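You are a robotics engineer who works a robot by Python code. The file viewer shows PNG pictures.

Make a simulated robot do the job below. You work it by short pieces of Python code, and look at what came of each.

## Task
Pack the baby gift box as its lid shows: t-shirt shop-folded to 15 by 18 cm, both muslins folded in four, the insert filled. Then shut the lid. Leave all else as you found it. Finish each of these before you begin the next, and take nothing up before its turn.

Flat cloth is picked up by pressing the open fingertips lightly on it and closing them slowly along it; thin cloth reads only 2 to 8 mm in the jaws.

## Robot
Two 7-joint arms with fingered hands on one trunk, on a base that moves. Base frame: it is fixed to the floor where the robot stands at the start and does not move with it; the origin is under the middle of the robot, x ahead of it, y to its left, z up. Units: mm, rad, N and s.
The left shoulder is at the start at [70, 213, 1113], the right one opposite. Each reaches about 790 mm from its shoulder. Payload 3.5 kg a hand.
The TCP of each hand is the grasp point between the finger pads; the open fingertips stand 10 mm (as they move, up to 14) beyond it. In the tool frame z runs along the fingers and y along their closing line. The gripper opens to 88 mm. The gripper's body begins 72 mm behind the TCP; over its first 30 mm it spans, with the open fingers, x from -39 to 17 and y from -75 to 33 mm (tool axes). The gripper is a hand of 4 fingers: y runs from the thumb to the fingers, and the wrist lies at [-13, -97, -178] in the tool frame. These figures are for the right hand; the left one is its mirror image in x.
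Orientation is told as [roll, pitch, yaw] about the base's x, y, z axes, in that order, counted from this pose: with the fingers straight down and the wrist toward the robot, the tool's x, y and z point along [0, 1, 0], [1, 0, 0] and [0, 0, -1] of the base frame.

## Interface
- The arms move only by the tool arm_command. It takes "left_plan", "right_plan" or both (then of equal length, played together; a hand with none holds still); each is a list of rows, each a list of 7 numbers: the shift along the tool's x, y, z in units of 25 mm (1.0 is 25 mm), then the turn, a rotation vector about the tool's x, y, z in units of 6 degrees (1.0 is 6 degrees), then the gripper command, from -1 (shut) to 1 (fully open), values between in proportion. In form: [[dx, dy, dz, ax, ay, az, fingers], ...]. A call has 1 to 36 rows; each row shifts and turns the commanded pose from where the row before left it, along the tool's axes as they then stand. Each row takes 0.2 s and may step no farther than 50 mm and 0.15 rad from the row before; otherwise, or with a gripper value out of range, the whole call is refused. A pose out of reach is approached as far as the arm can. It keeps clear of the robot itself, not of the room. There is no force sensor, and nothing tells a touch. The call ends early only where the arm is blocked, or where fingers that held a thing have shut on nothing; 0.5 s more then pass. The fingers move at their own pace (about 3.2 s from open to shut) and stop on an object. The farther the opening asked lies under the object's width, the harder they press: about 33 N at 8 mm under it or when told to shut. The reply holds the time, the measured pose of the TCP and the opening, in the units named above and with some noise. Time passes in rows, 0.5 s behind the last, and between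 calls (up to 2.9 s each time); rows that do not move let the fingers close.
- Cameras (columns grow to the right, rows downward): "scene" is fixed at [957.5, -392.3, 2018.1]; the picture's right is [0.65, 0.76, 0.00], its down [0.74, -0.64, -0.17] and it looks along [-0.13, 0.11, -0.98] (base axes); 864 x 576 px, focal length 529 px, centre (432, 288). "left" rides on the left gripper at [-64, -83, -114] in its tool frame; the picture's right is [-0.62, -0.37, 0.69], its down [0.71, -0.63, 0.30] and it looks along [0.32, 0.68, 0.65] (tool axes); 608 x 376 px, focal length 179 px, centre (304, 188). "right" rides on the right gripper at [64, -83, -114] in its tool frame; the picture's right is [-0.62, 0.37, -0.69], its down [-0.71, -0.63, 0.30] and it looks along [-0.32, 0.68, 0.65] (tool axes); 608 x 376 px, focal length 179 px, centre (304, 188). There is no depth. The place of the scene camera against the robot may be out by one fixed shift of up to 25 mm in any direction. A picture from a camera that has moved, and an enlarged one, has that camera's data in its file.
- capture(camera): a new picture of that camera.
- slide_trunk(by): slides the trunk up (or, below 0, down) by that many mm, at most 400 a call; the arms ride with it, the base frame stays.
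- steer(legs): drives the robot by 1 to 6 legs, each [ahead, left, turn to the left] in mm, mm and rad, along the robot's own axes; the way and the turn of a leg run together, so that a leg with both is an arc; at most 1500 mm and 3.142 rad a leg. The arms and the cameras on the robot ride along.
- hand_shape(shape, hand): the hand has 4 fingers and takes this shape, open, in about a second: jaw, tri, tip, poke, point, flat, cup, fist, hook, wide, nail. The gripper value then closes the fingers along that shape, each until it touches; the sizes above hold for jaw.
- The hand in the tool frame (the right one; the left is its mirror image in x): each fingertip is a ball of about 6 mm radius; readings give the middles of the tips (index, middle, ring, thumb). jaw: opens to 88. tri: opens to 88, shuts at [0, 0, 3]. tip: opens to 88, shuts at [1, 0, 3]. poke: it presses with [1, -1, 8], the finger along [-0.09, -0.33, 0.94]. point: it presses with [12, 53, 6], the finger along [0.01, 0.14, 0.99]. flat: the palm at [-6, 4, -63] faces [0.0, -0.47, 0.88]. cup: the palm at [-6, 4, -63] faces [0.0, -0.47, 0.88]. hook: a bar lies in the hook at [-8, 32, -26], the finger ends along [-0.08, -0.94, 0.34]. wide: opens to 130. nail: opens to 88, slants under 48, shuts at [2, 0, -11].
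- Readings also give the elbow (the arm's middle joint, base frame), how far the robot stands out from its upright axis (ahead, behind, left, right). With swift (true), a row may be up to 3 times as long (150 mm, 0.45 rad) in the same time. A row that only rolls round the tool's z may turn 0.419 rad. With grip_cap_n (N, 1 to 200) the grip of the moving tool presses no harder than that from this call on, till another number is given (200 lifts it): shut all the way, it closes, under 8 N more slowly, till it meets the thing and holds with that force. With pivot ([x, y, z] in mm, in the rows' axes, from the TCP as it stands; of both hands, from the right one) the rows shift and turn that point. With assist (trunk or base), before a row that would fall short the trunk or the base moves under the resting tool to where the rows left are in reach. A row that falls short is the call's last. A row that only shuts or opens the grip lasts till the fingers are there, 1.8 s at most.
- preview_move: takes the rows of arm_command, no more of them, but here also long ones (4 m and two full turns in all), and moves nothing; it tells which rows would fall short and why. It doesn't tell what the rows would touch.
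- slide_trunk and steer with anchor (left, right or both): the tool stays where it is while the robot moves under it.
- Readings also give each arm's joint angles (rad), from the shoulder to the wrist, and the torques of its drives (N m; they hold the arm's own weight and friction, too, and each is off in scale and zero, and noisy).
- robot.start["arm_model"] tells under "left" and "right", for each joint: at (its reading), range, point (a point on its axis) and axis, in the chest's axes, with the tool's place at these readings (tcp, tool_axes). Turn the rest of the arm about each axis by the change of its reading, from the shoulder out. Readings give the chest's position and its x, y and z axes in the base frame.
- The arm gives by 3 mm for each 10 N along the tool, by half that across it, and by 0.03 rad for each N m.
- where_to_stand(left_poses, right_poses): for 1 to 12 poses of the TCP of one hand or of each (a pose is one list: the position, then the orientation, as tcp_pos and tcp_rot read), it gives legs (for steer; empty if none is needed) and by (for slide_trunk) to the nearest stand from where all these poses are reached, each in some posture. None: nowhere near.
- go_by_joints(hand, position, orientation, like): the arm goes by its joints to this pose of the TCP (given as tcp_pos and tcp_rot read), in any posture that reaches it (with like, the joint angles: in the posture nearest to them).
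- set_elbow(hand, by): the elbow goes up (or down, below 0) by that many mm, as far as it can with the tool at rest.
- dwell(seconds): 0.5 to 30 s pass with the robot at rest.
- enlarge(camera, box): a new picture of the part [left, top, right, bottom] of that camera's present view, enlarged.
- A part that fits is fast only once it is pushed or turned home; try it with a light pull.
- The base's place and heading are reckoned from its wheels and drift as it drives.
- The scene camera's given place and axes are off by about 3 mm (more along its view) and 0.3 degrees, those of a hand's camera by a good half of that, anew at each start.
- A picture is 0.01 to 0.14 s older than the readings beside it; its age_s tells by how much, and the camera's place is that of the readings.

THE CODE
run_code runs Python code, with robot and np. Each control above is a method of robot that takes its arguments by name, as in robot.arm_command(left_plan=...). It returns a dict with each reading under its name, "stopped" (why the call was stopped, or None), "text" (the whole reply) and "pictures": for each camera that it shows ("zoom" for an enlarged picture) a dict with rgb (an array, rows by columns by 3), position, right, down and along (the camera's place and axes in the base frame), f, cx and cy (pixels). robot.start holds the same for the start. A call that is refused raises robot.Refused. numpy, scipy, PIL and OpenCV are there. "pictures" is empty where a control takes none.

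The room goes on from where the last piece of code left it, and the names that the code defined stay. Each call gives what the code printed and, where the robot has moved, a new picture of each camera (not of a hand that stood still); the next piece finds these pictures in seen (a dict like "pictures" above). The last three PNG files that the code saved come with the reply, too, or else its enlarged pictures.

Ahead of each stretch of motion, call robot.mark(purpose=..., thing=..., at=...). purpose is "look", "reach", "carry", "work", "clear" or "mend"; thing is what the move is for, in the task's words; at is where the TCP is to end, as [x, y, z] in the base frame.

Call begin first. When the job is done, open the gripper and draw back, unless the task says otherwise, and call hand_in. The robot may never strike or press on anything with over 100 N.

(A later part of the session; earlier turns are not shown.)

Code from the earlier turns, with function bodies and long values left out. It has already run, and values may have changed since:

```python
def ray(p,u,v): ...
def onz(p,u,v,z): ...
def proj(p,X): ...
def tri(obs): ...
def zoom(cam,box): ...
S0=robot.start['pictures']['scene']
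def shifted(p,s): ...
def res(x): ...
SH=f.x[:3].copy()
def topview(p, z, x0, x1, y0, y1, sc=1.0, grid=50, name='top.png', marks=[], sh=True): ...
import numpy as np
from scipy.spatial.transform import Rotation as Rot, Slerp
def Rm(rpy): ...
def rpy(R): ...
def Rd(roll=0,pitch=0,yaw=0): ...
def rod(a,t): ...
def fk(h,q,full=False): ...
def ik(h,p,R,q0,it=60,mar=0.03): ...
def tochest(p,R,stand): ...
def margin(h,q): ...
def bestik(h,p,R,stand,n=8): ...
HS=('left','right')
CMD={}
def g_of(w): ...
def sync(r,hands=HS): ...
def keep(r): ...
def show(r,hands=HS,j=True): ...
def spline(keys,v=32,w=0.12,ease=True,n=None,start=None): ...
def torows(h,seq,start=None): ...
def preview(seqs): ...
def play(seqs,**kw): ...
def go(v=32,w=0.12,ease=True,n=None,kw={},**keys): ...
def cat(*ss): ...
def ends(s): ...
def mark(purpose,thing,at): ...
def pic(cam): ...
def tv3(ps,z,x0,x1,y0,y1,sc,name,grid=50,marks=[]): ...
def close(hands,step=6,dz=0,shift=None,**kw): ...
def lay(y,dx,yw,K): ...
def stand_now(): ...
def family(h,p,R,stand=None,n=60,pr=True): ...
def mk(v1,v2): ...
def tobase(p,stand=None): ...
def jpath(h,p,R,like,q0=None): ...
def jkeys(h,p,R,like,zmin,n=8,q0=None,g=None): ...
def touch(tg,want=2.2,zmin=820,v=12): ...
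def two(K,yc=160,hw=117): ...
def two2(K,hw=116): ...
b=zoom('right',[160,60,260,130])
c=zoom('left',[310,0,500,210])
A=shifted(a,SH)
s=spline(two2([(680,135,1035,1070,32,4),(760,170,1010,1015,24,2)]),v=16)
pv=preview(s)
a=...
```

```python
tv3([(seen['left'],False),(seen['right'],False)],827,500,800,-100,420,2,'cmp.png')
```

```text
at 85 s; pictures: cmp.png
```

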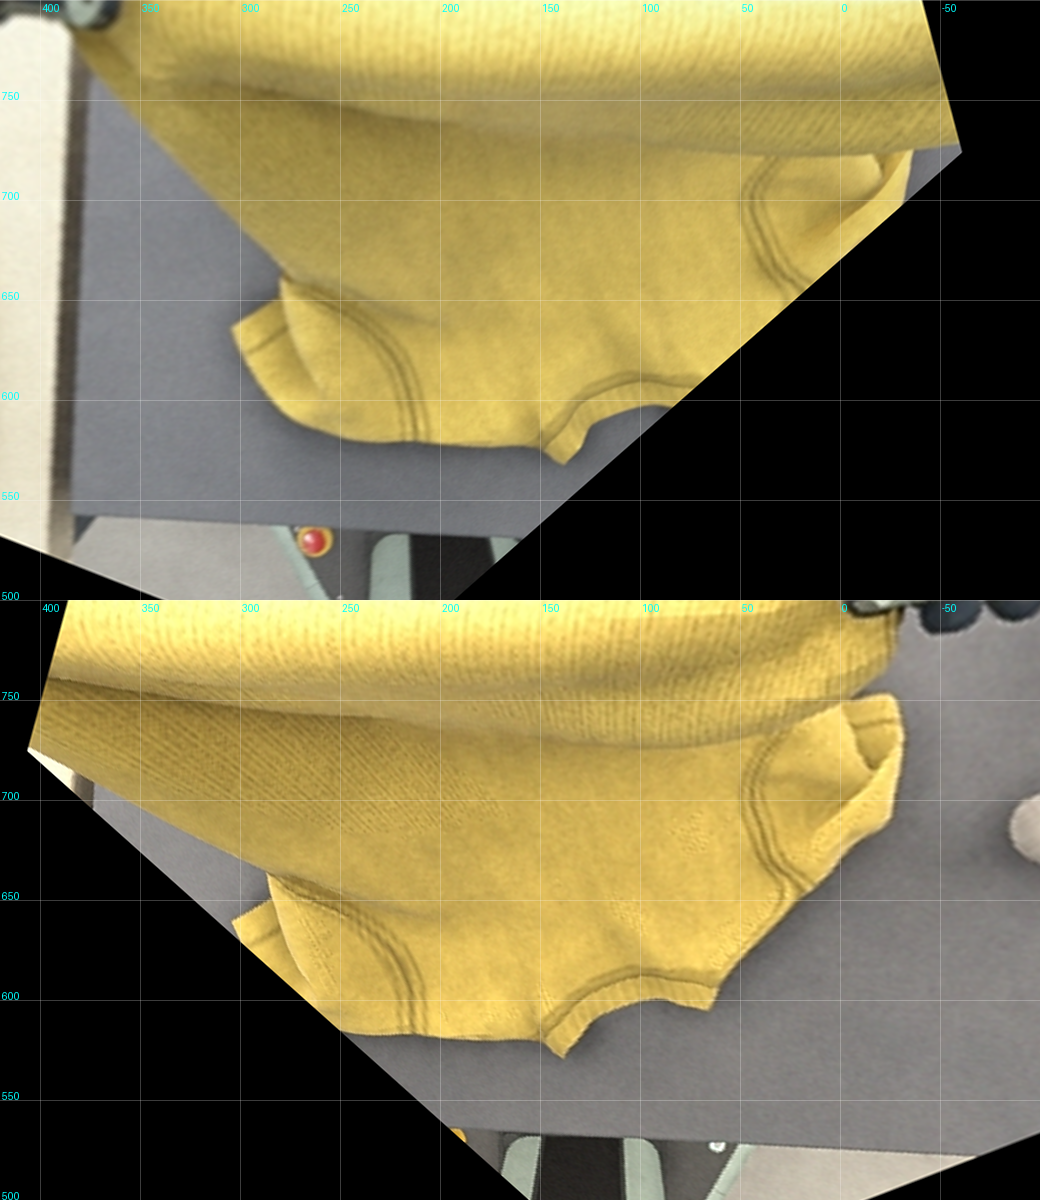

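```python
s=spline(dict(left=[([850,284,945],Rd(0,14,0)),([903,278,875],Rd(0,6,2)),([916,276,843],Rd(0,2,3))],right=[([850,52,945],Rd(0,14,2)),([912,46,875],Rd(0,6,3)),([927,44,843],Rd(0,2,3))]),v=20)
pv=preview(s)
if 'every row' in pv['text']:
    mark('mend','t-shirt',[916,276,843]);r=play(s);show(r)
    tv3([(r['pictures']['left'],False),(r['pictures']['right'],False)],827,560,980,-100,420,1.6,'cmp.png')
```

```text
preview 14 rows: every row is in reach
left fingertips at the last pose, as now bent (base frame): [[925.0, 271.0, 839.0], [919.0, 289.0, 840.0], [914.0, 300.0, 843.0], [917.0, 277.0, 844.0]]
right fingertips at the last pose, as now bent (base frame): [[937.0, 52.0, 838.0], [922.0, 37.0, 844.0], [926.0, 22.0, 842.0], [928.0, 51.0, 843.0]]
t 88.8 stopped None base [246.8, 151.2, -0.001] chest z 1213.4
  left [914.9 276.7 843.4] [-0.1  2.2  2.7] w 0.0 err [-1.1  0.7  0.4] 0.4
     q [ 1.64  0.08  0.61  0.97  0.51  0.02 -0.36] tq [16.35 -0.35  2.58 -3.48 -0.28  0.45 -0.26] elb [614.0, 369.1, 1212.1]
  right [925.4  45.2 843.4] [-0.2  2.   3. ] w 0.0 err [-1.6  1.2  0.4] 0.2
     q [ 1.59  0.03  0.64  0.84  0.48 -0.05 -0.48] tq [16.89  1.16  2.4  -3.4  -0.4   0.45  0.02] elb [612.1, -54.0, 1197.0]
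Traceback (most recent call last):
  File "code56", line 6, in <module>
    tv3([(r['pictures']['left'],False),(r['pictures']['right'],False)],827,560,980,-100,420,1.6,'cmp.png')
          ~~~~~~~~~~~~~^^^^^^^^
KeyError: 'left'
at 89 s; pictures: scene, right, left
```

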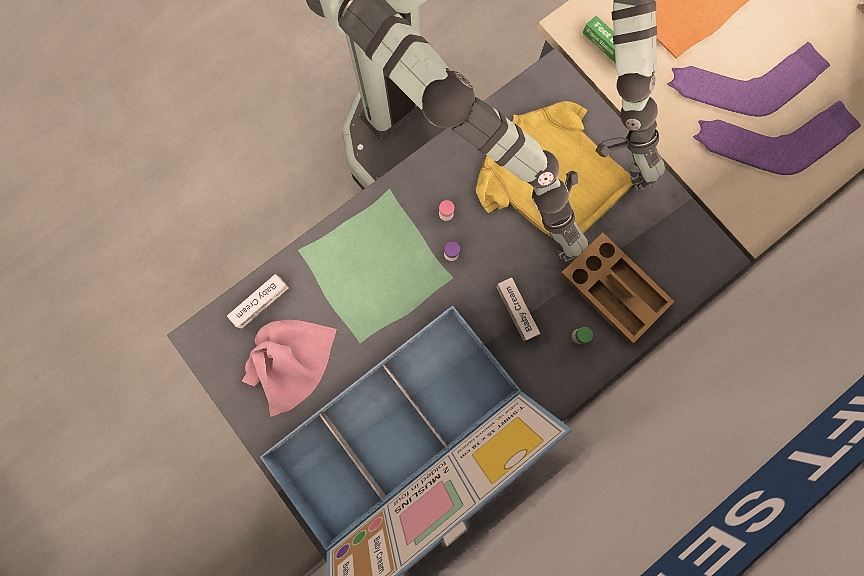

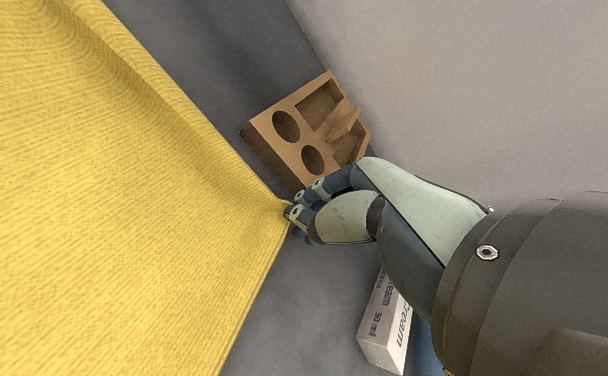

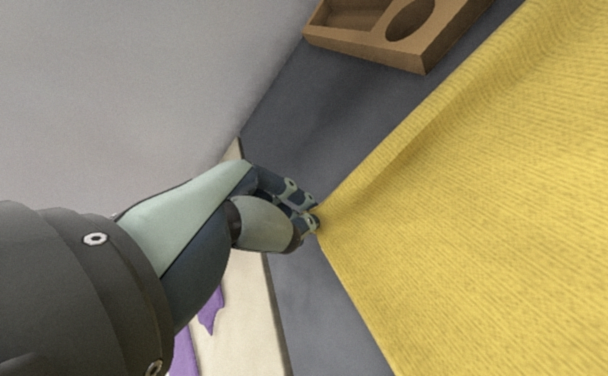

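```python
def look(x0=520,x1=980,y0=-100,y1=420,z=828,sc=2,grid=50,name='top.png',marks=[]):
    C=proj(shifted(S0,SH),[[x,y,z] for x in(x0,x1) for y in(y0,y1)])
    box=[max(0,int(C[:,0].min())),max(0,int(C[:,1].min())),min(864,int(C[:,0].max())+1),min(576,int(C[:,1].max())+1)]
    a=zoom('scene',box);topview(a,z,x0,x1,y0,y1,sc,grid,name,marks);return shifted(a,SH)
A=look()
```

```text
at 89 s; pictures: top.png
```

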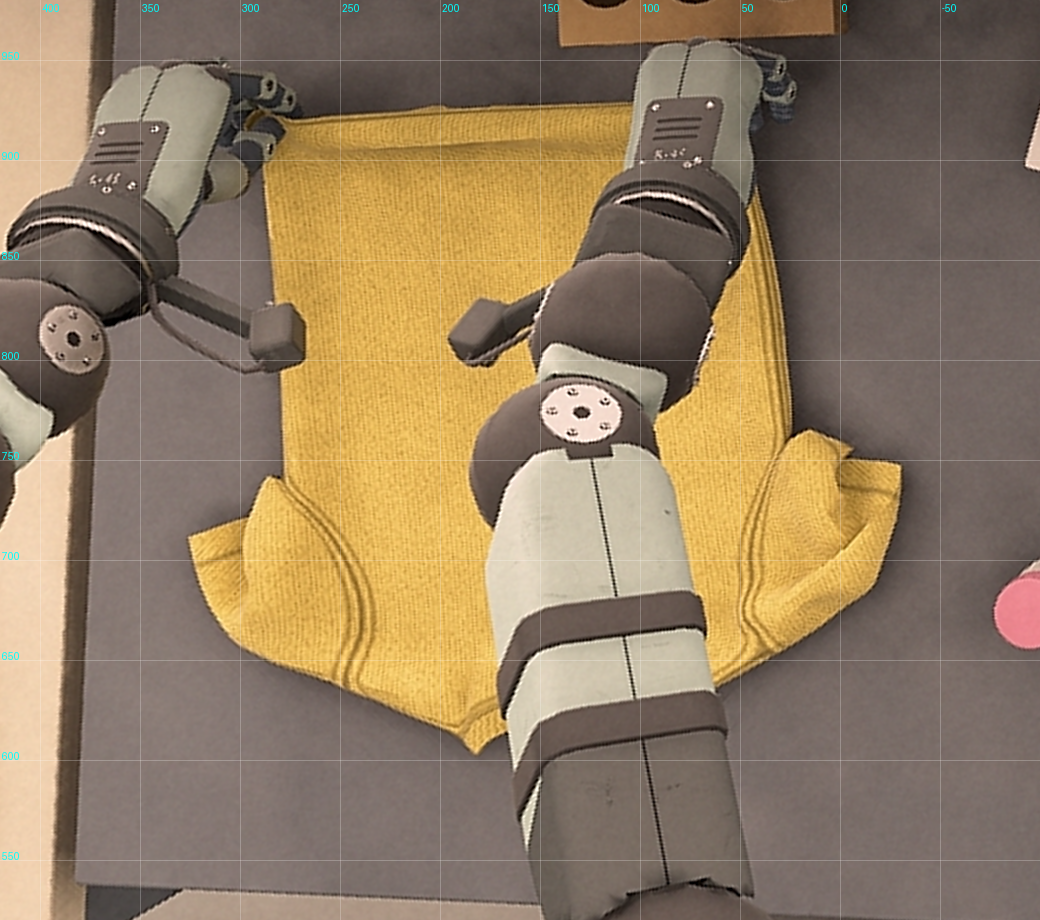

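```python
s0={h:[(*CMD[h],g_of(20))] for h in HS}
s=spline(dict(left=[([914,277,872],None,g_of(24)),([810,300,890],Rd(0,0,8),g_of(30)),([706,310,868],Rd(0,0,12))],right=[([924,43,872],None,g_of(24)),([830,10,890],Rd(0,0,0),g_of(30)),([742,-17,868],Rd(0,0,-5))]),v=30,start=ends(s0))
s2=spline(dict(left=[([706,310,828],None),([660,365,845],Rd(0,0,25))],right=[([742,-17,828],None),([660,-35,845],Rd(0,0,-25))]),start=ends(s))
pv=preview(cat(s0,s,s2))
if 'every row' in pv['text']:
    mark('mend','t-shirt',[706,310,868]);r=play(cat(s0,s));show(r)
    tv3([(pic('left'),False),(pic('right'),False)],829,600,820,-100,420,2,'cmp.png');A=look()
```

```text
preview 17 rows: every row is in reach
left fingertips at the last pose, as now bent (base frame): [[670.0, 365.0, 841.0], [658.0, 379.0, 842.0], [649.0, 387.0, 845.0], [661.0, 367.0, 846.0]]
right fingertips at the last pose, as now bent (base frame): [[672.0, -33.0, 840.0], [650.0, -39.0, 847.0], [648.0, -54.0, 844.0], [665.0, -29.0, 846.0]]
t 92.7 stopped None base [246.8, 151.2, -0.001] chest z 1212.6
  left [704.4 311.  868.2] [-0.3 -0.1 11.9] w 31.3 err [-1.6  1.   0.2] 0.3
     q [1.92 0.3  0.64 2.1  0.89 0.7  0.32] tq [11.88 -0.53  3.28 -0.56  0.16  0.46 -0.28] elb [595.9, 433.9, 1289.0]
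  right [740.6 -15.4 867.9] [ 0.1  0.1 -5.1] w 29.4 err [-1.4  1.6 -0.1] 0.2
     q [ 1.9   0.42  0.66  1.98  0.7   0.64 -0.09] tq [12.17 -0.49  4.12 -0.8  -0.14  0.36  0.05] elb [585.1, -167.8, 1281.1]
at 93 s; pictures: scene, right, left, cmp.png, top.png
```

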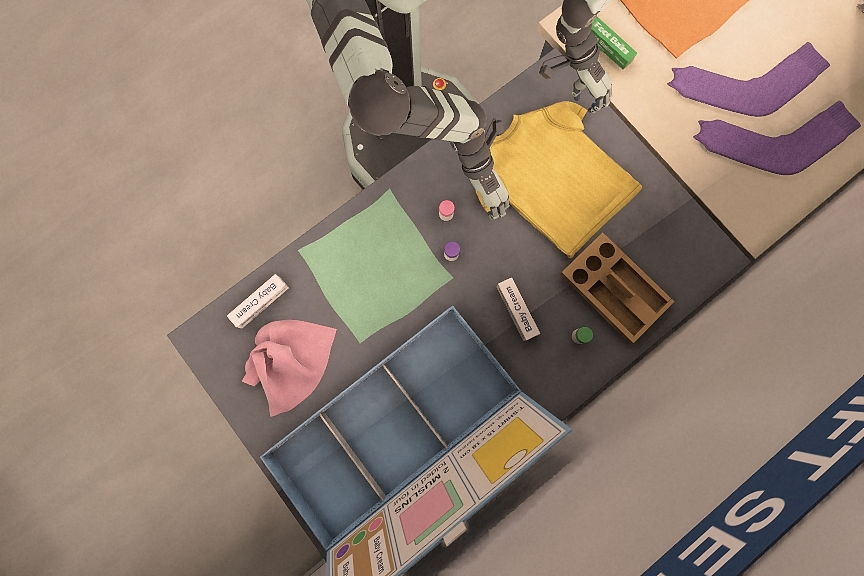

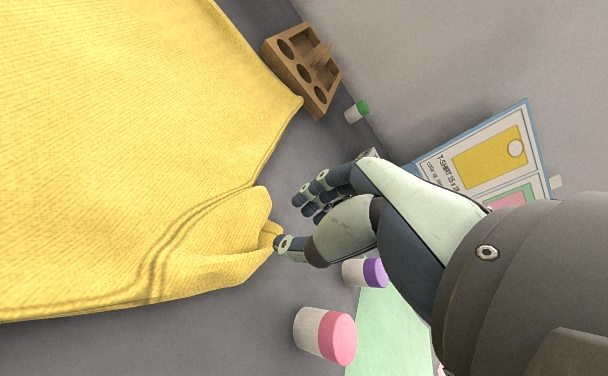

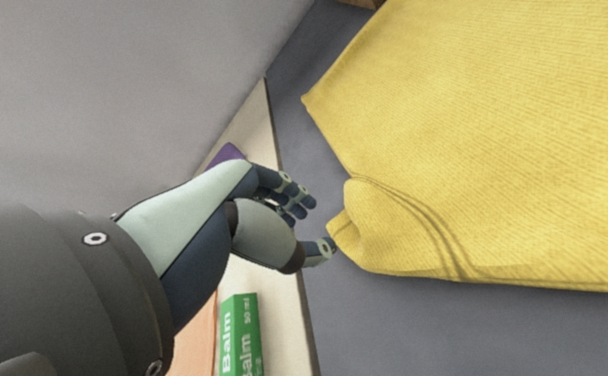

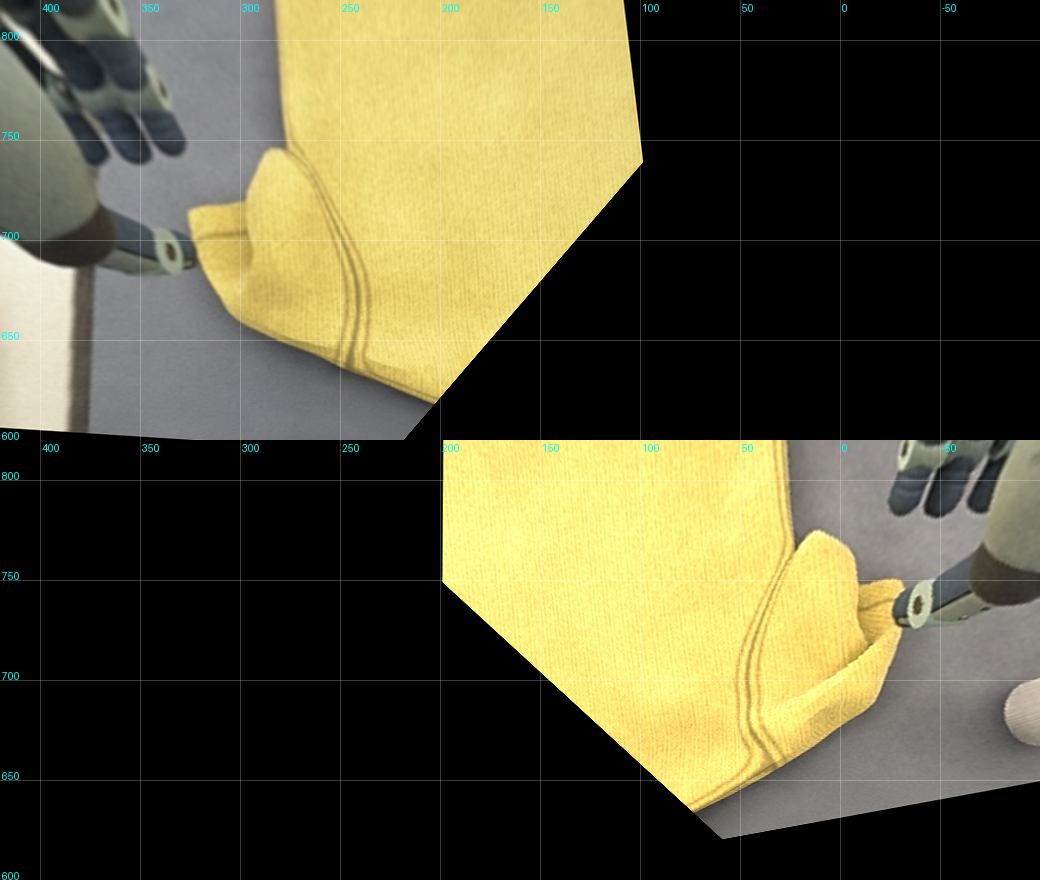

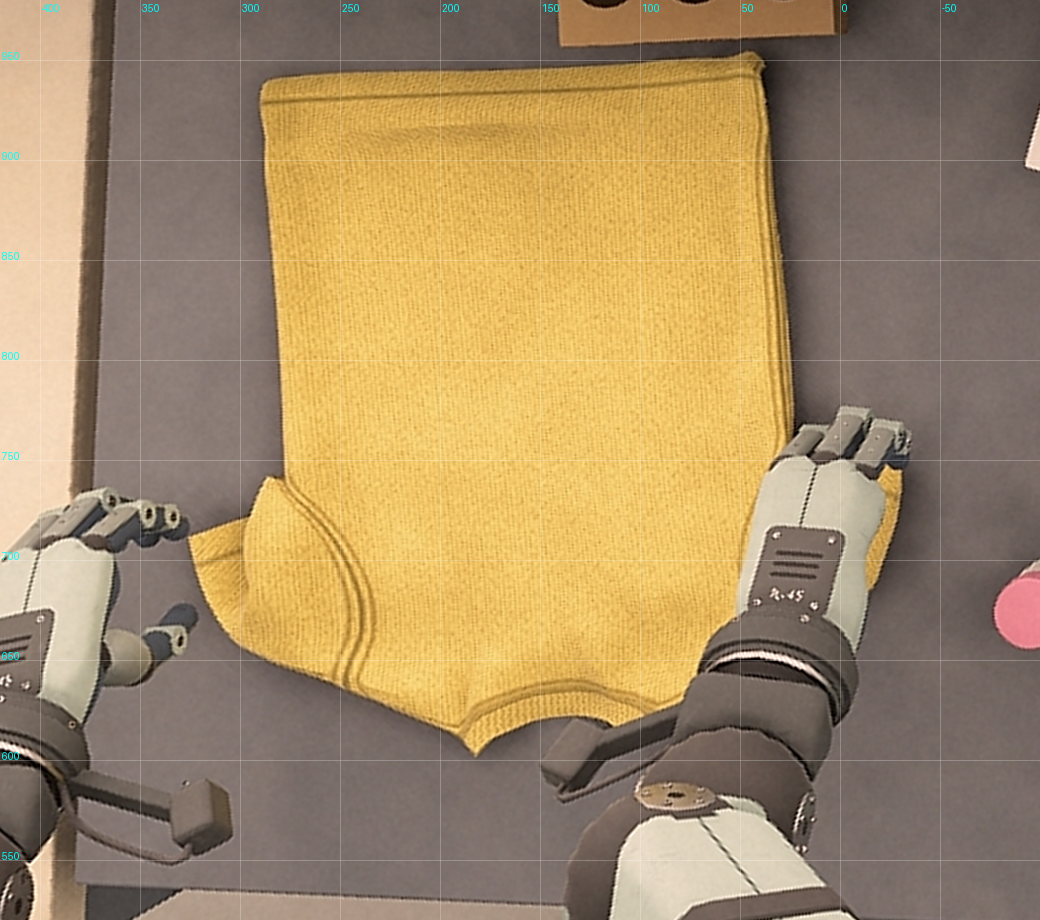

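```python
mark('mend','t-shirt',[712,310,828])
r=touch(dict(left=([713,310,827.5],None),right=([745,-21,827.5],None)));show(r,j=False)
r=close(HS);show(r,j=False)
a=zoom('left',[230,140,400,300]);b=zoom('right',[210,140,380,300])
```

```text
press {'left': np.float64(3.5), 'right': np.float64(3.1)}
t 94.2 stopped None base [246.8, 151.2, -0.001] chest z 1212.8
  left [711.  310.2 831. ] [-0.2  0.  11.9] w 31.5 err [-2.   0.2  3.5] 0.2
  right [742.8 -19.4 830.6] [ 0.2  0.  -5.1] w 30.2 err [-2.2  1.6  3.1] 0.2
t 97.1 stopped None base [246.8, 151.2, -0.001] chest z 1212.6
  left [711.1 310.  830.2] [-0.3 -0.3 11.9] w 5.9 err [-1.9  0.   2.7] 0.4
  right [742.4 -19.9 829.2] [ 0.1  0.  -5.1] w 3.8 err [-2.6  1.1  1.7] 0.2
at 98 s; pictures: scene, right, left, 150_zoom.png, 151_zoom.png
```

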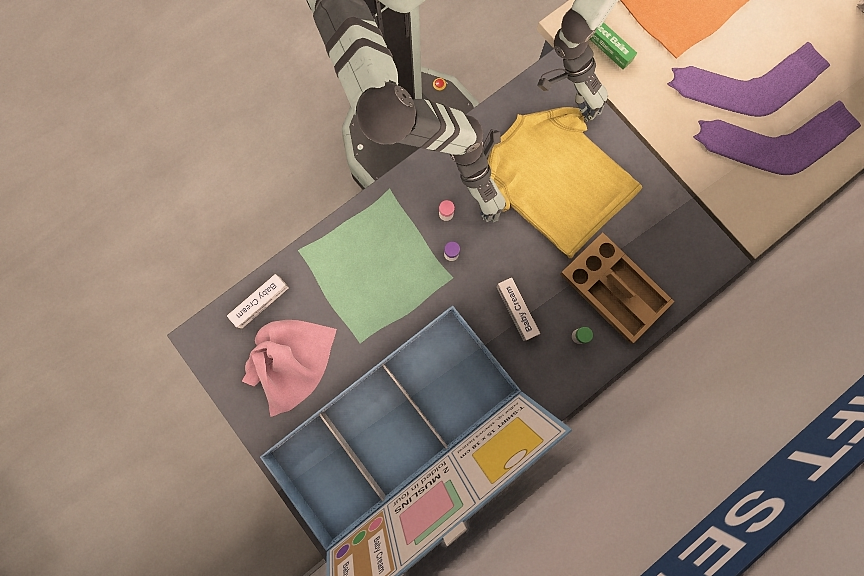

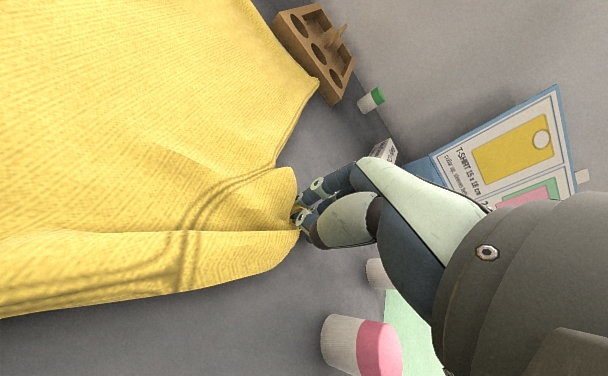

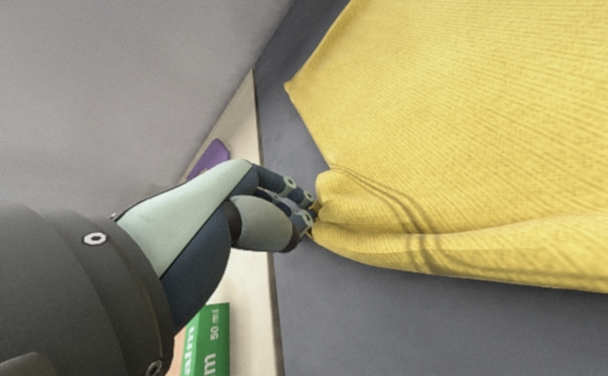

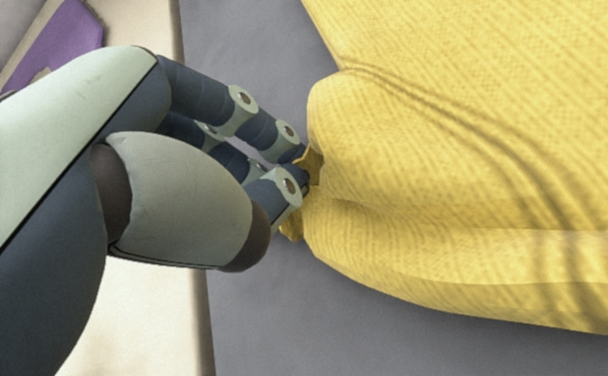

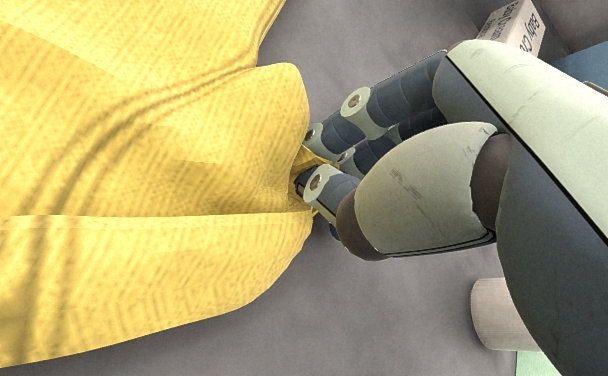

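```python
s=spline(dict(left=[([708,318,848],Rd(0,0,14)),([680,358,850],Rd(0,0,24)),([655,364,843],Rd(0,0,28))],right=[([738,-24,848],Rd(0,0,-8)),([690,-40,850],Rd(0,0,-22)),([657,-39,843],Rd(0,0,-28))]),v=14)
pv=preview(s)
if 'every row' in pv['text']:
    mark('mend','t-shirt',[655,364,843]);r=play(s);show(r);A=look()
```

```text
preview 10 rows: every row is in reach
left fingertips at the last pose, as now bent (base frame): [[665.0, 364.0, 840.0], [653.0, 376.0, 841.0], [645.0, 386.0, 843.0], [661.0, 369.0, 847.0]]
right fingertips at the last pose, as now bent (base frame): [[663.0, -34.0, 840.0], [658.0, -50.0, 840.0], [645.0, -58.0, 843.0], [659.0, -41.0, 845.0]]
t 102.6 stopped None base [246.8, 151.2, -0.001] chest z 1214.0
  left [654.  365.  843.1] [-0.3  0.  28.1] w 1.0 err [-1.   1.   0.1] 0.3
     q [1.81 0.29 0.59 2.2  1.14 0.78 0.83] tq [10.68 -0.89  1.72  0.69  1.03  0.14 -0.27] elb [603.1, 430.8, 1259.9]
  right [655.7 -36.3 844.4] [  0.1   0.1 -27.8] w 0.0 err [-1.3  2.7  1.4] 0.3
     q [1.79 0.21 0.66 2.16 1.22 0.72 0.9 ] tq [12.09  1.53  1.67  0.24  1.39  0.11 -0.07] elb [607.1, -106.1, 1254.9]
at 103 s; pictures: scene, right, left, top.png
```

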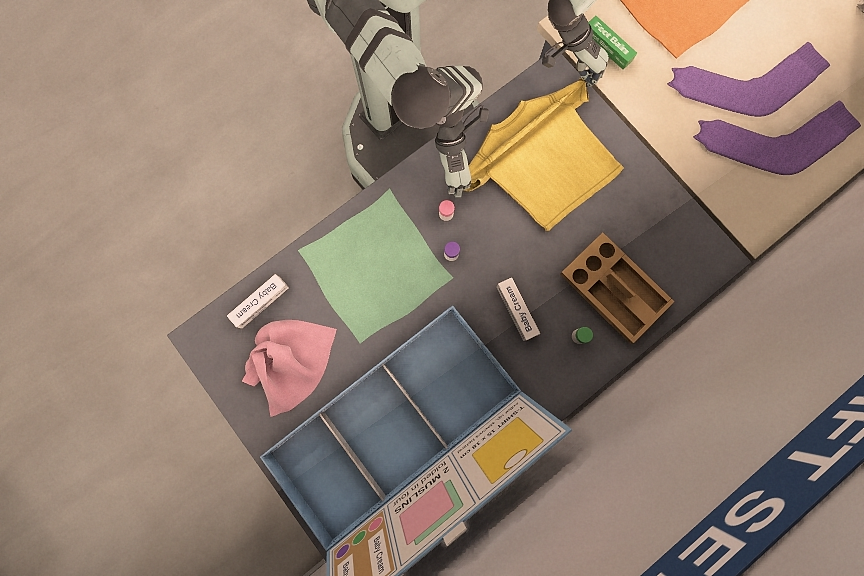

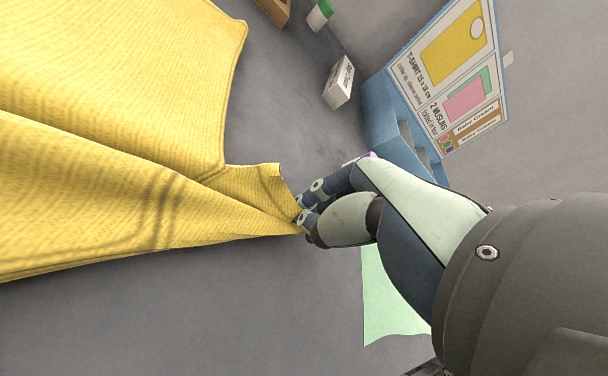

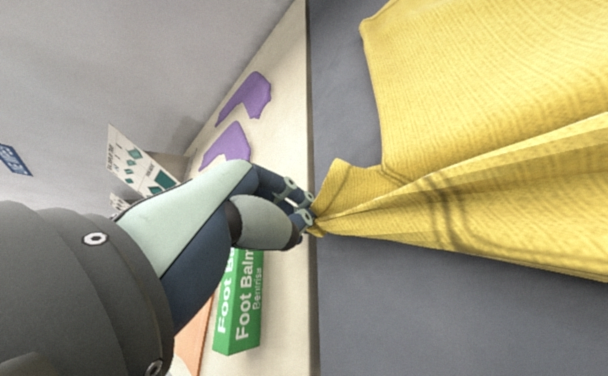

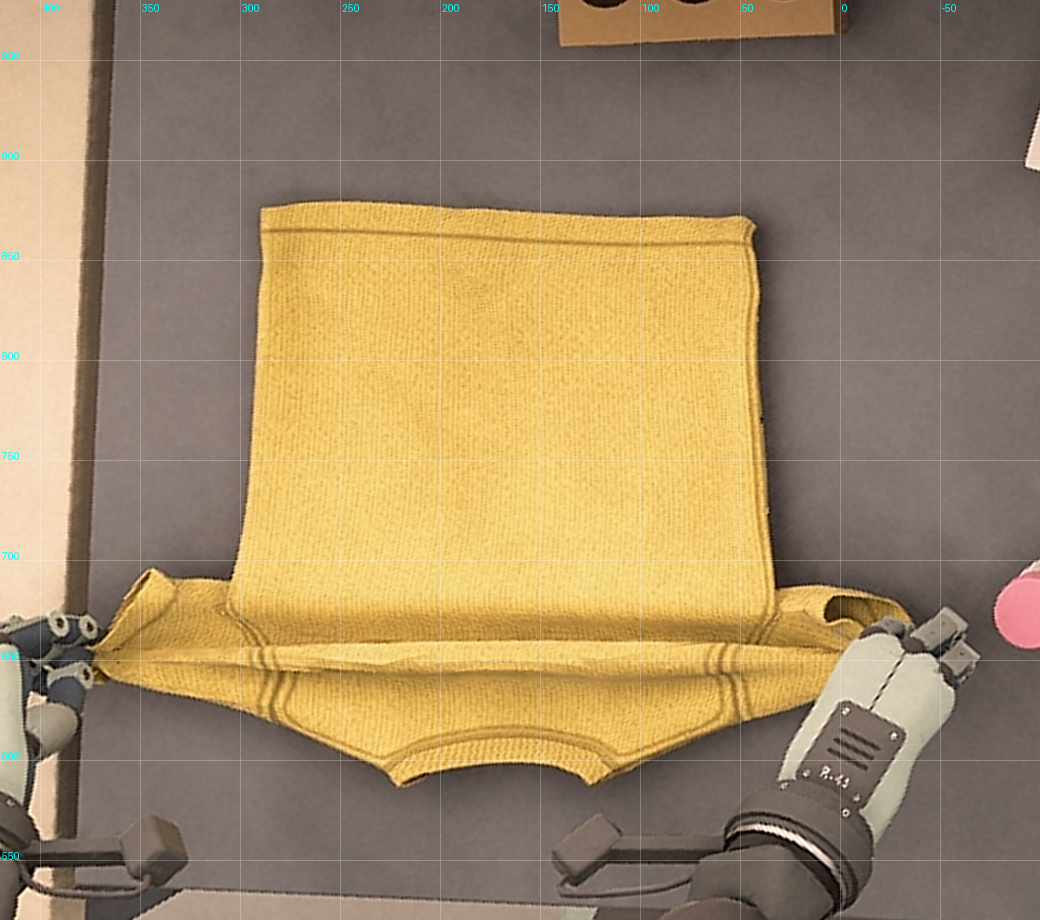

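```python
s=spline(dict(left=[([652,356,838],None)],right=[([654,-31,838],None)]),v=8)
s0={h:[(s[h][-1][0],s[h][-1][1],g_of(22))] for h in HS}
s1=spline(dict(left=[([650,352,872],Rd(0,0,22),g_of(26)),([622,290,885],Rd(0,0,-5),g_of(26))],right=[([652,-27,872],Rd(0,0,-22),g_of(26)),([622,38,885],Rd(0,0,5),g_of(26))]),start=ends(s0),v=24)
pv=preview(cat(s,s0,s1))
if 'every row' in pv['text']:
    mark('mend','t-shirt',[622,290,885]);r=play(cat(s,s0,s1));show(r);A=look()
```

```text
preview 10 rows: every row is in reach
left fingertips at the last pose, as now bent (base frame): [[630.0, 284.0, 882.0], [625.0, 301.0, 883.0], [625.0, 314.0, 885.0], [628.0, 290.0, 889.0]]
right fingertips at the last pose, as now bent (base frame): [[623.0, 46.0, 883.0], [630.0, 28.0, 881.0], [623.0, 17.0, 885.0], [627.0, 37.0, 888.0]]
t 107.1 stopped None base [246.8, 151.2, -0.001] chest z 1214.3
  left [620.8 291.4 885. ] [ 0.  -0.1 -5.1] w 25.2 err [-1.2  1.4  0. ] 0.1
     q [1.92 0.36 0.68 2.43 0.94 0.93 0.23] tq [ 9.73 -1.23  3.35  0.61  0.03  0.39 -0.25] elb [592.2, 447.9, 1289.1]
  right [621.   40.1 885.9] [-0.1  0.1  5. ] w 26.1 err [-1.   2.1  0.9] 0.2
     q [1.89 0.2  0.76 2.39 1.08 0.86 0.44] tq [10.59  1.17  3.28  0.7   0.26  0.34  0.03] elb [601.0, -101.0, 1286.9]
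at 107 s; pictures: scene, right, left, top.png
```

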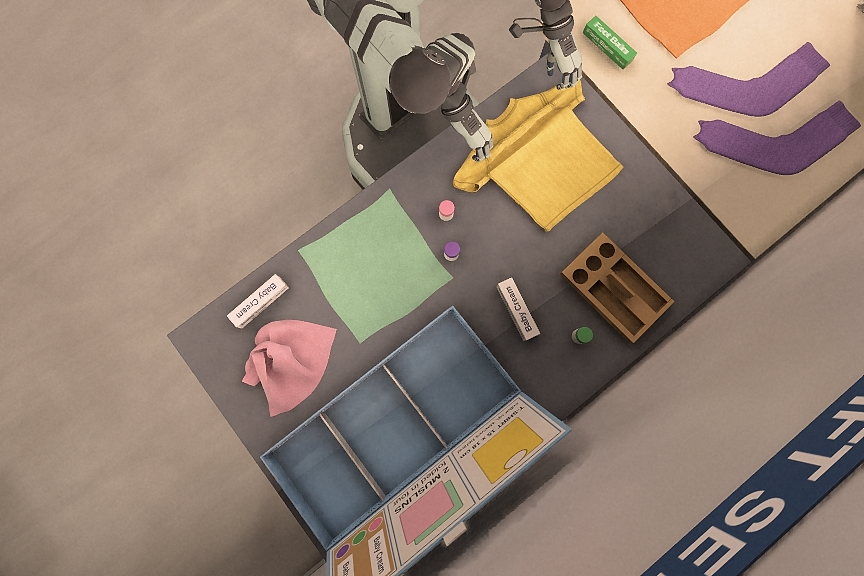

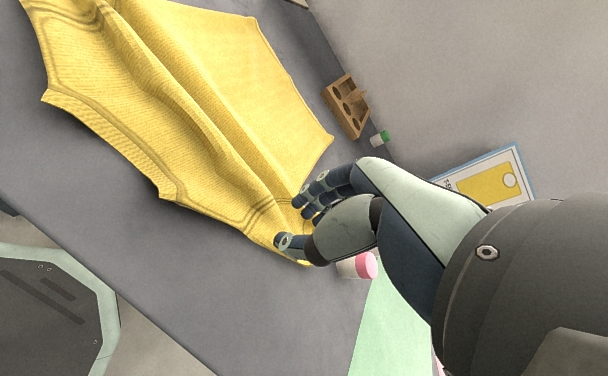

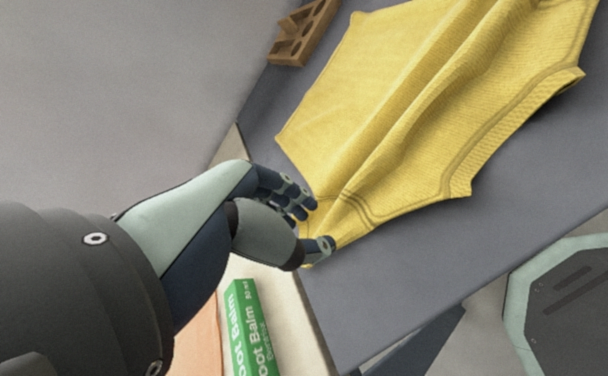

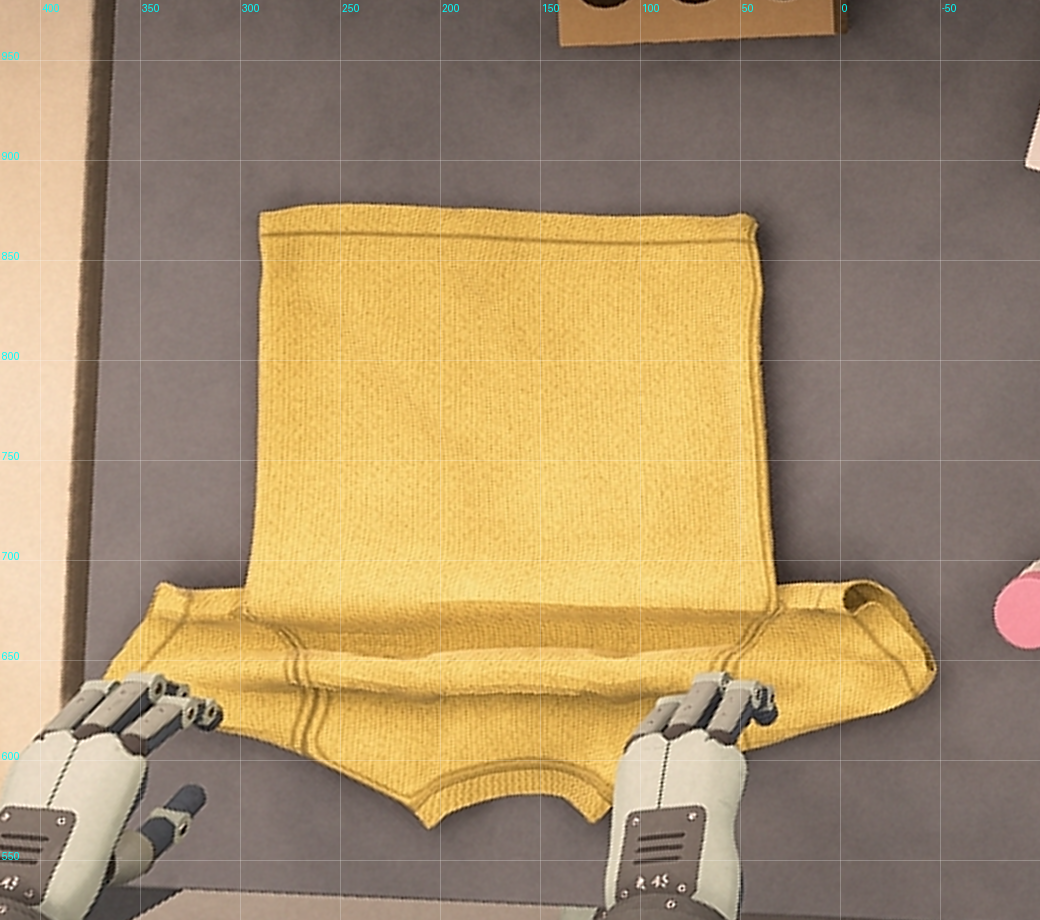

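```python
s=spline(dict(left=[([604,262,860],Rd(0,13,-12)),([600,256,832.5],Rd(0,15,-12))],right=[([604,66,860],Rd(0,13,12)),([601,72,832.5],Rd(0,15,12))]),v=16)
s1=spline(dict(left=[([564,258,832.5],None)],right=[([565,70,832.5],None)]),start=ends(s),v=8)
s2=spline(dict(left=[([566,258,872],None)],right=[([567,70,872],None)]),start=ends(s1),v=20)
pv=preview(cat(s,s1,s2))
```

```text
preview 17 rows: every row is in reach
left fingertips at the last pose, as now bent (base frame): [[580.0, 250.0, 864.0], [583.0, 264.0, 864.0], [587.0, 278.0, 867.0], [545.0, 263.0, 875.0]]
right fingertips at the last pose, as now bent (base frame): [[581.0, 80.0, 865.0], [584.0, 65.0, 865.0], [588.0, 53.0, 868.0], [547.0, 68.0, 875.0]]
at 107 s; pictures: scene
```

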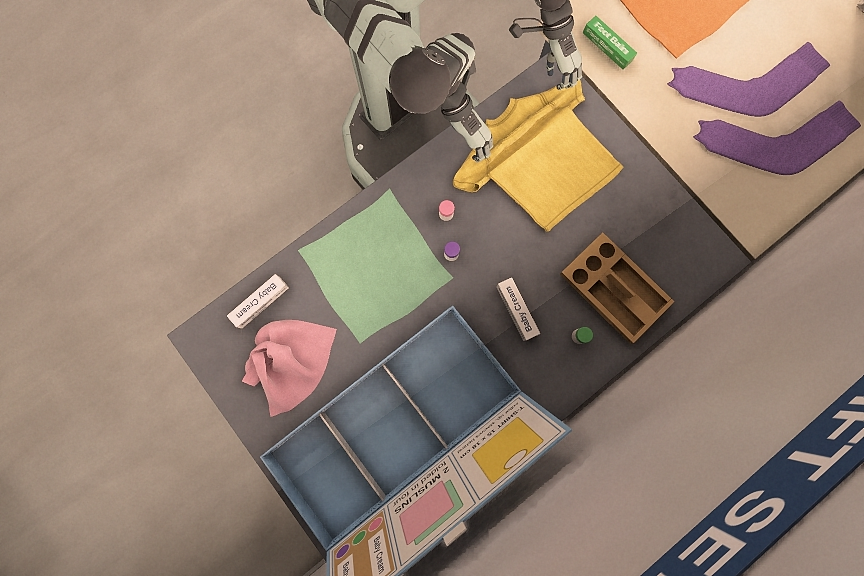

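```python
mark('mend','t-shirt',[564,258,833])
r=play(s);show(r,j=False)
r=play(s1);show(r);A=look(x0=480,x1=940)
```

```text
t 108.7 stopped None base [246.8, 151.2, -0.001] chest z 1214.3
  left [599.2 256.4 835.3] [ -0.2  14.5 -12.1] w 25.4 err [-0.8  0.4  2.8] 0.6
  right [600.   74.1 834.7] [-0.1 14.8 12. ] w 26.1 err [-1.   2.1  2.2] 0.2
t 110.6 stopped None base [246.8, 151.2, -0.001] chest z 1213.3
  left [564.8 258.  835.8] [ -0.3  14.2 -12.1] w 25.4 err [0.8 0.  3.3] 0.8
     q [1.77 0.28 0.73 2.34 0.86 0.75 0.07] tq [ 6.58 -1.68  1.65  2.23 -0.06 -0.89 -0.3 ] elb [606.2, 425.0, 1251.0]
  right [565.1  72.2 835.2] [ 0.1 14.8 12. ] w 26.0 err [0.1 2.2 2.7] 0.3
     q [1.76 0.16 0.79 2.28 0.93 0.68 0.19] tq [ 8.08 -0.02  2.38  1.47 -0.07 -0.5   0.  ] elb [609.9, -89.0, 1248.9]
at 111 s; pictures: scene, right, left, top.png
```

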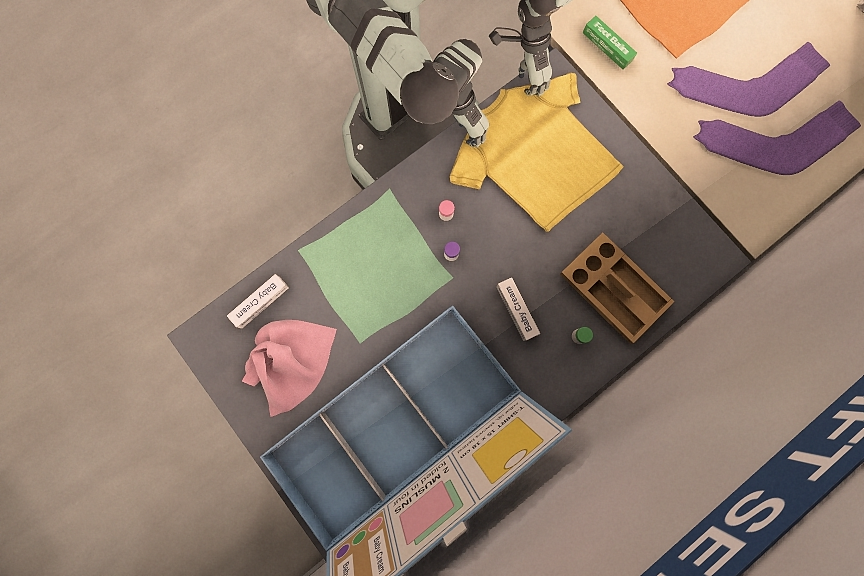

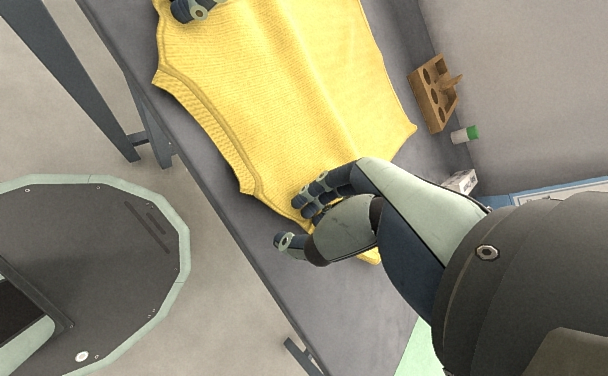

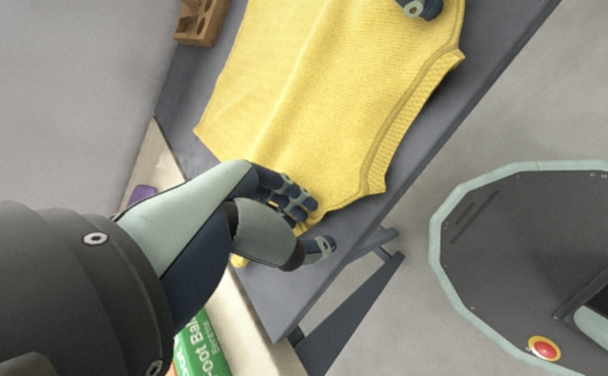

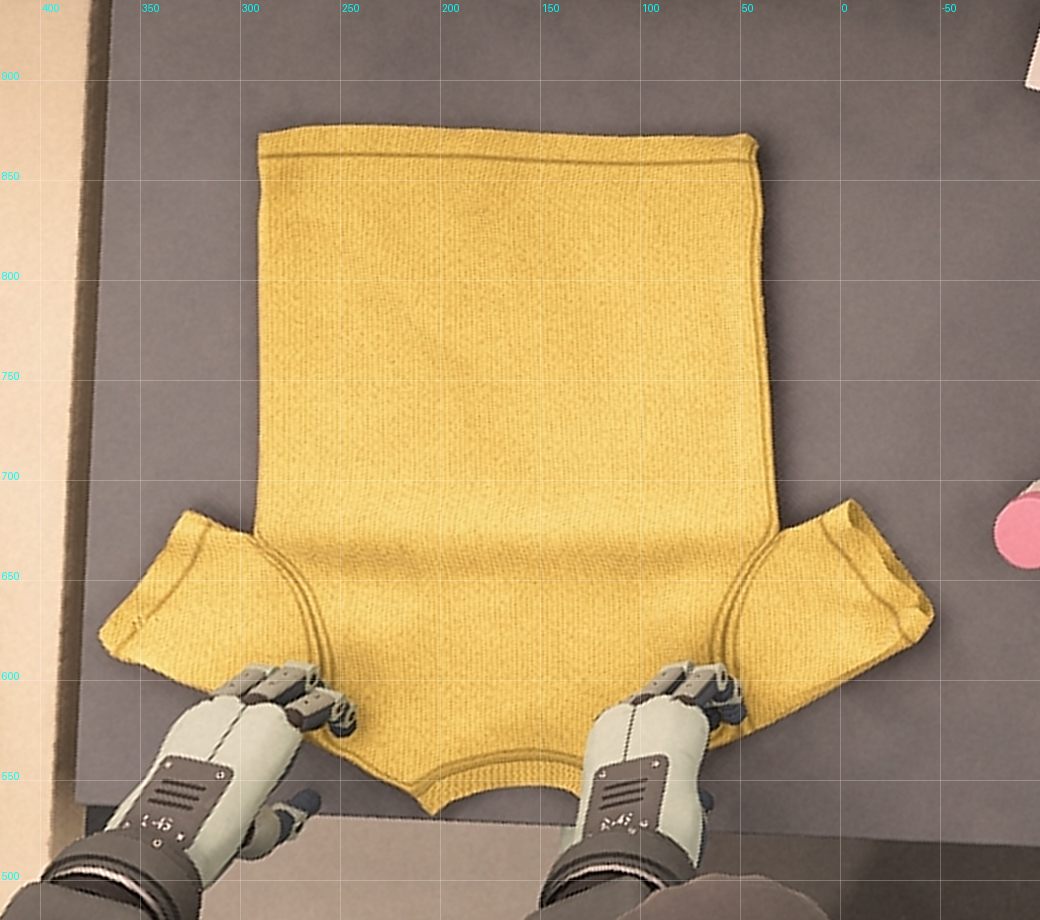

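```python
def pv_(S,pr=True):
    N=len(next(iter(S.values())));idx=sorted(set(np.linspace(0,N-1,min(N,36)).round().astype(int)))
    r_=robot.preview_move(**{h+'_plan':torows(h,[x[i] for i in idx]) for h,x in S.items()});t=r_['text'].split('\n')
    t=' | '.join(x for x in t if 'fingertips' not in x)
    if pr: print(N,'rows:',t[:420])
    return 'every row' in t
G30=g_of(30)
s1=spline(dict(left=[([558,258,832.5],None)],right=[([559,70,832.5],None)]),v=8)
s=spline(dict(left=[([562,255,872],Rd(0,15,-14),G30),([610,170,900],Rd(0,12,-45)),([628,20,895],Rd(0,3,-80)),([629,-40,866],Rd(0,0,-90))],
              right=[([570,68,872],Rd(0,15,14),G30),([700,50,900],Rd(0,12,40)),([830,46,890],Rd(0,-3,72)),([853,48,866],Rd(0,-6,80))]),v=34,start=ends(s1))
s2=spline(dict(left=[([629,-40,828],None)],right=[([853,48,828],None)]),start=ends(s))
s3=spline(dict(left=[([629,-10,895],Rd(-5,0,-90)),([629,87,928],Rd(-12,0,-90)),([629,175,895],Rd(-20,0,-90)),([629,204,852],Rd(-20,0,-90))],right=[([853,57,850],Rd(0,-6,80)),([853,85,862],Rd(0,-6,80)),([853,108,855],Rd(0,-6,80)),([853,118,844],Rd(0,-6,80))]),start=ends(s2))
print(len(s1['left']),len(s['left']),len(s2['left']),len(s3['left']));pv_(cat(s1,s,s2,s3))
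print(Rd(0,0,-90).round(2));print((Rot.from_euler('x',-20,degrees=True).as_matrix()@Rd(0,0,-90)).round(2))
```

```text
1 15 2 12
30 rows: every row is in reach
[[ 1.  0.  0.]
 [ 0. -1.  0.]
 [ 0.  0. -1.]]
[[ 1.    0.    0.  ]
 [ 0.   -0.94 -0.34]
 [-0.    0.34 -0.94]]
at 111 s; pictures: scene
```

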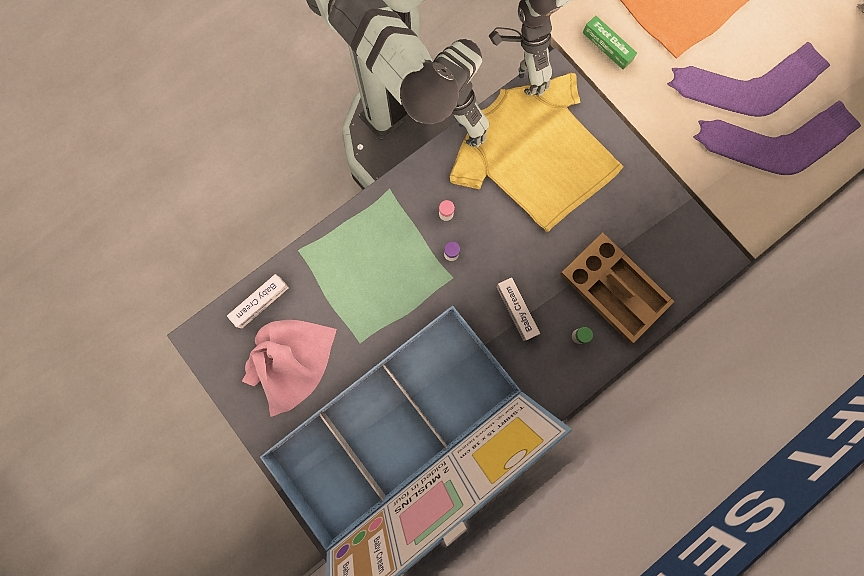

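```python
s=spline(dict(left=[([562,255,872],Rd(0,15,-14),G30),([610,170,900],Rd(0,12,-45)),([628,20,895],Rd(0,3,-80)),([629,-40,862],Rd(0,0,-90))],
              right=[([570,68,872],Rd(0,15,14),G30),([700,50,900],Rd(0,12,40)),([830,46,890],Rd(0,2,72)),([853,48,862],Rd(0,0,80))]),v=34,start=ends(s1))
s2=spline(dict(left=[([629,-40,828],None)],right=[([853,48,828],None)]),start=ends(s))
s3=spline(dict(left=[([629,-10,895],Rd(0,-5,-90)),([629,87,928],Rd(0,-12,-90)),([629,175,895],Rd(0,-20,-90)),([629,204,852],Rd(0,-20,-90))],right=[([853,57,850],Rd(0,5,80)),([853,85,862],Rd(0,15,80)),([853,108,855],Rd(0,25,80)),([853,118,844],Rd(0,28,80))]),start=ends(s2))
if pv_(cat(s1,s,s2,s3)):
    mark('reach','t-shirt',[629,-40,862]);r=play(cat(s1,s));show(r)
    l=pic('left');rr=pic('right')
    topview(l,829,570,720,-90,90,4,20,'a.png',sh=False,marks=[[629,-19],[624,-61],[638,-61]]);topview(rr,829,780,920,-30,150,4,20,'b.png',sh=False,marks=[[849,27],[852,70],[866,67],[879,65]]);A=look(x0=480,x1=940)
```

```text
30 rows: right hand would fall short: row 29 (row 29: the arm is stretched; short by 5.0 mm and 0.017 rad; the last pose is in reach with the trunk moved by -50.0 mm; with assist the robot looks for a place from which the rows are in reach)
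at 111 s; pictures: scene
```

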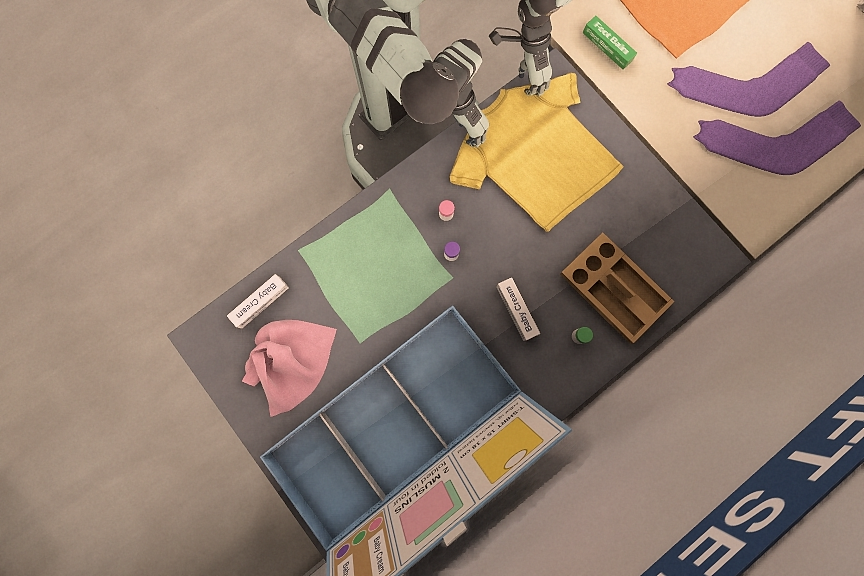

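```python
def Rb(R,axis,deg): return Rot.from_euler(axis,deg,degrees=True).as_matrix()@R
s3=spline(dict(left=[([629,-10,895],Rd(0,-5,-90)),([629,87,928],Rd(0,-12,-90)),([629,175,895],Rd(0,-20,-90)),([629,204,852],Rd(0,-20,-90))],right=[([853,57,850],Rd(0,4,80)),([853,85,862],Rb(Rd(0,10,80),'y',-4)),([853,108,855],Rb(Rd(0,18,80),'y',-8)),([853,118,844],Rb(Rd(0,20,80),'y',-8))]),start=ends(s2))
if pv_(cat(s1,s,s2,s3)):
    mark('reach','t-shirt',[629,-40,862]);r=play(cat(s1,s));show(r)
    l=pic('left');rr=pic('right')
    topview(l,829,570,720,-90,90,4,20,'a.png',sh=False,marks=[[629,-19],[624,-61],[638,-61]]);topview(rr,829,780,920,-30,150,4,20,'b.png',sh=False,marks=[[849,27],[852,70],[866,67],[879,65]]);A=look(x0=480,x1=940)
```

```text
30 rows: every row is in reach
t 114.9 stopped None base [246.8, 151.2, -0.001] chest z 1214.2
  left [626.6 -38.8 863. ] [  0.2  -0.1 -90.1] w 30.4 err [-2.4  1.2  1. ] 0.2
     q [ 1.66 -0.17  0.96  1.49  0.31 -0.04 -1.41] tq [12.49  0.29  5.21 -0.87 -0.96  0.14 -0.28] elb [605.1, 287.9, 1223.1]
  right [851.4  49.3 862.5] [ 0.1  0.1 80.2] w 30.2 err [-1.6  1.3  0.5] 0.3
     q [ 1.6   0.27  0.74  0.91  0.14 -0.74 -1.72] tq [16.51  0.82  3.7  -2.72 -0.75 -0.05  0.03] elb [605.9, -123.1, 1201.1]
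at 115 s; pictures: scene, right, left, a.png, b.png, top.png
```

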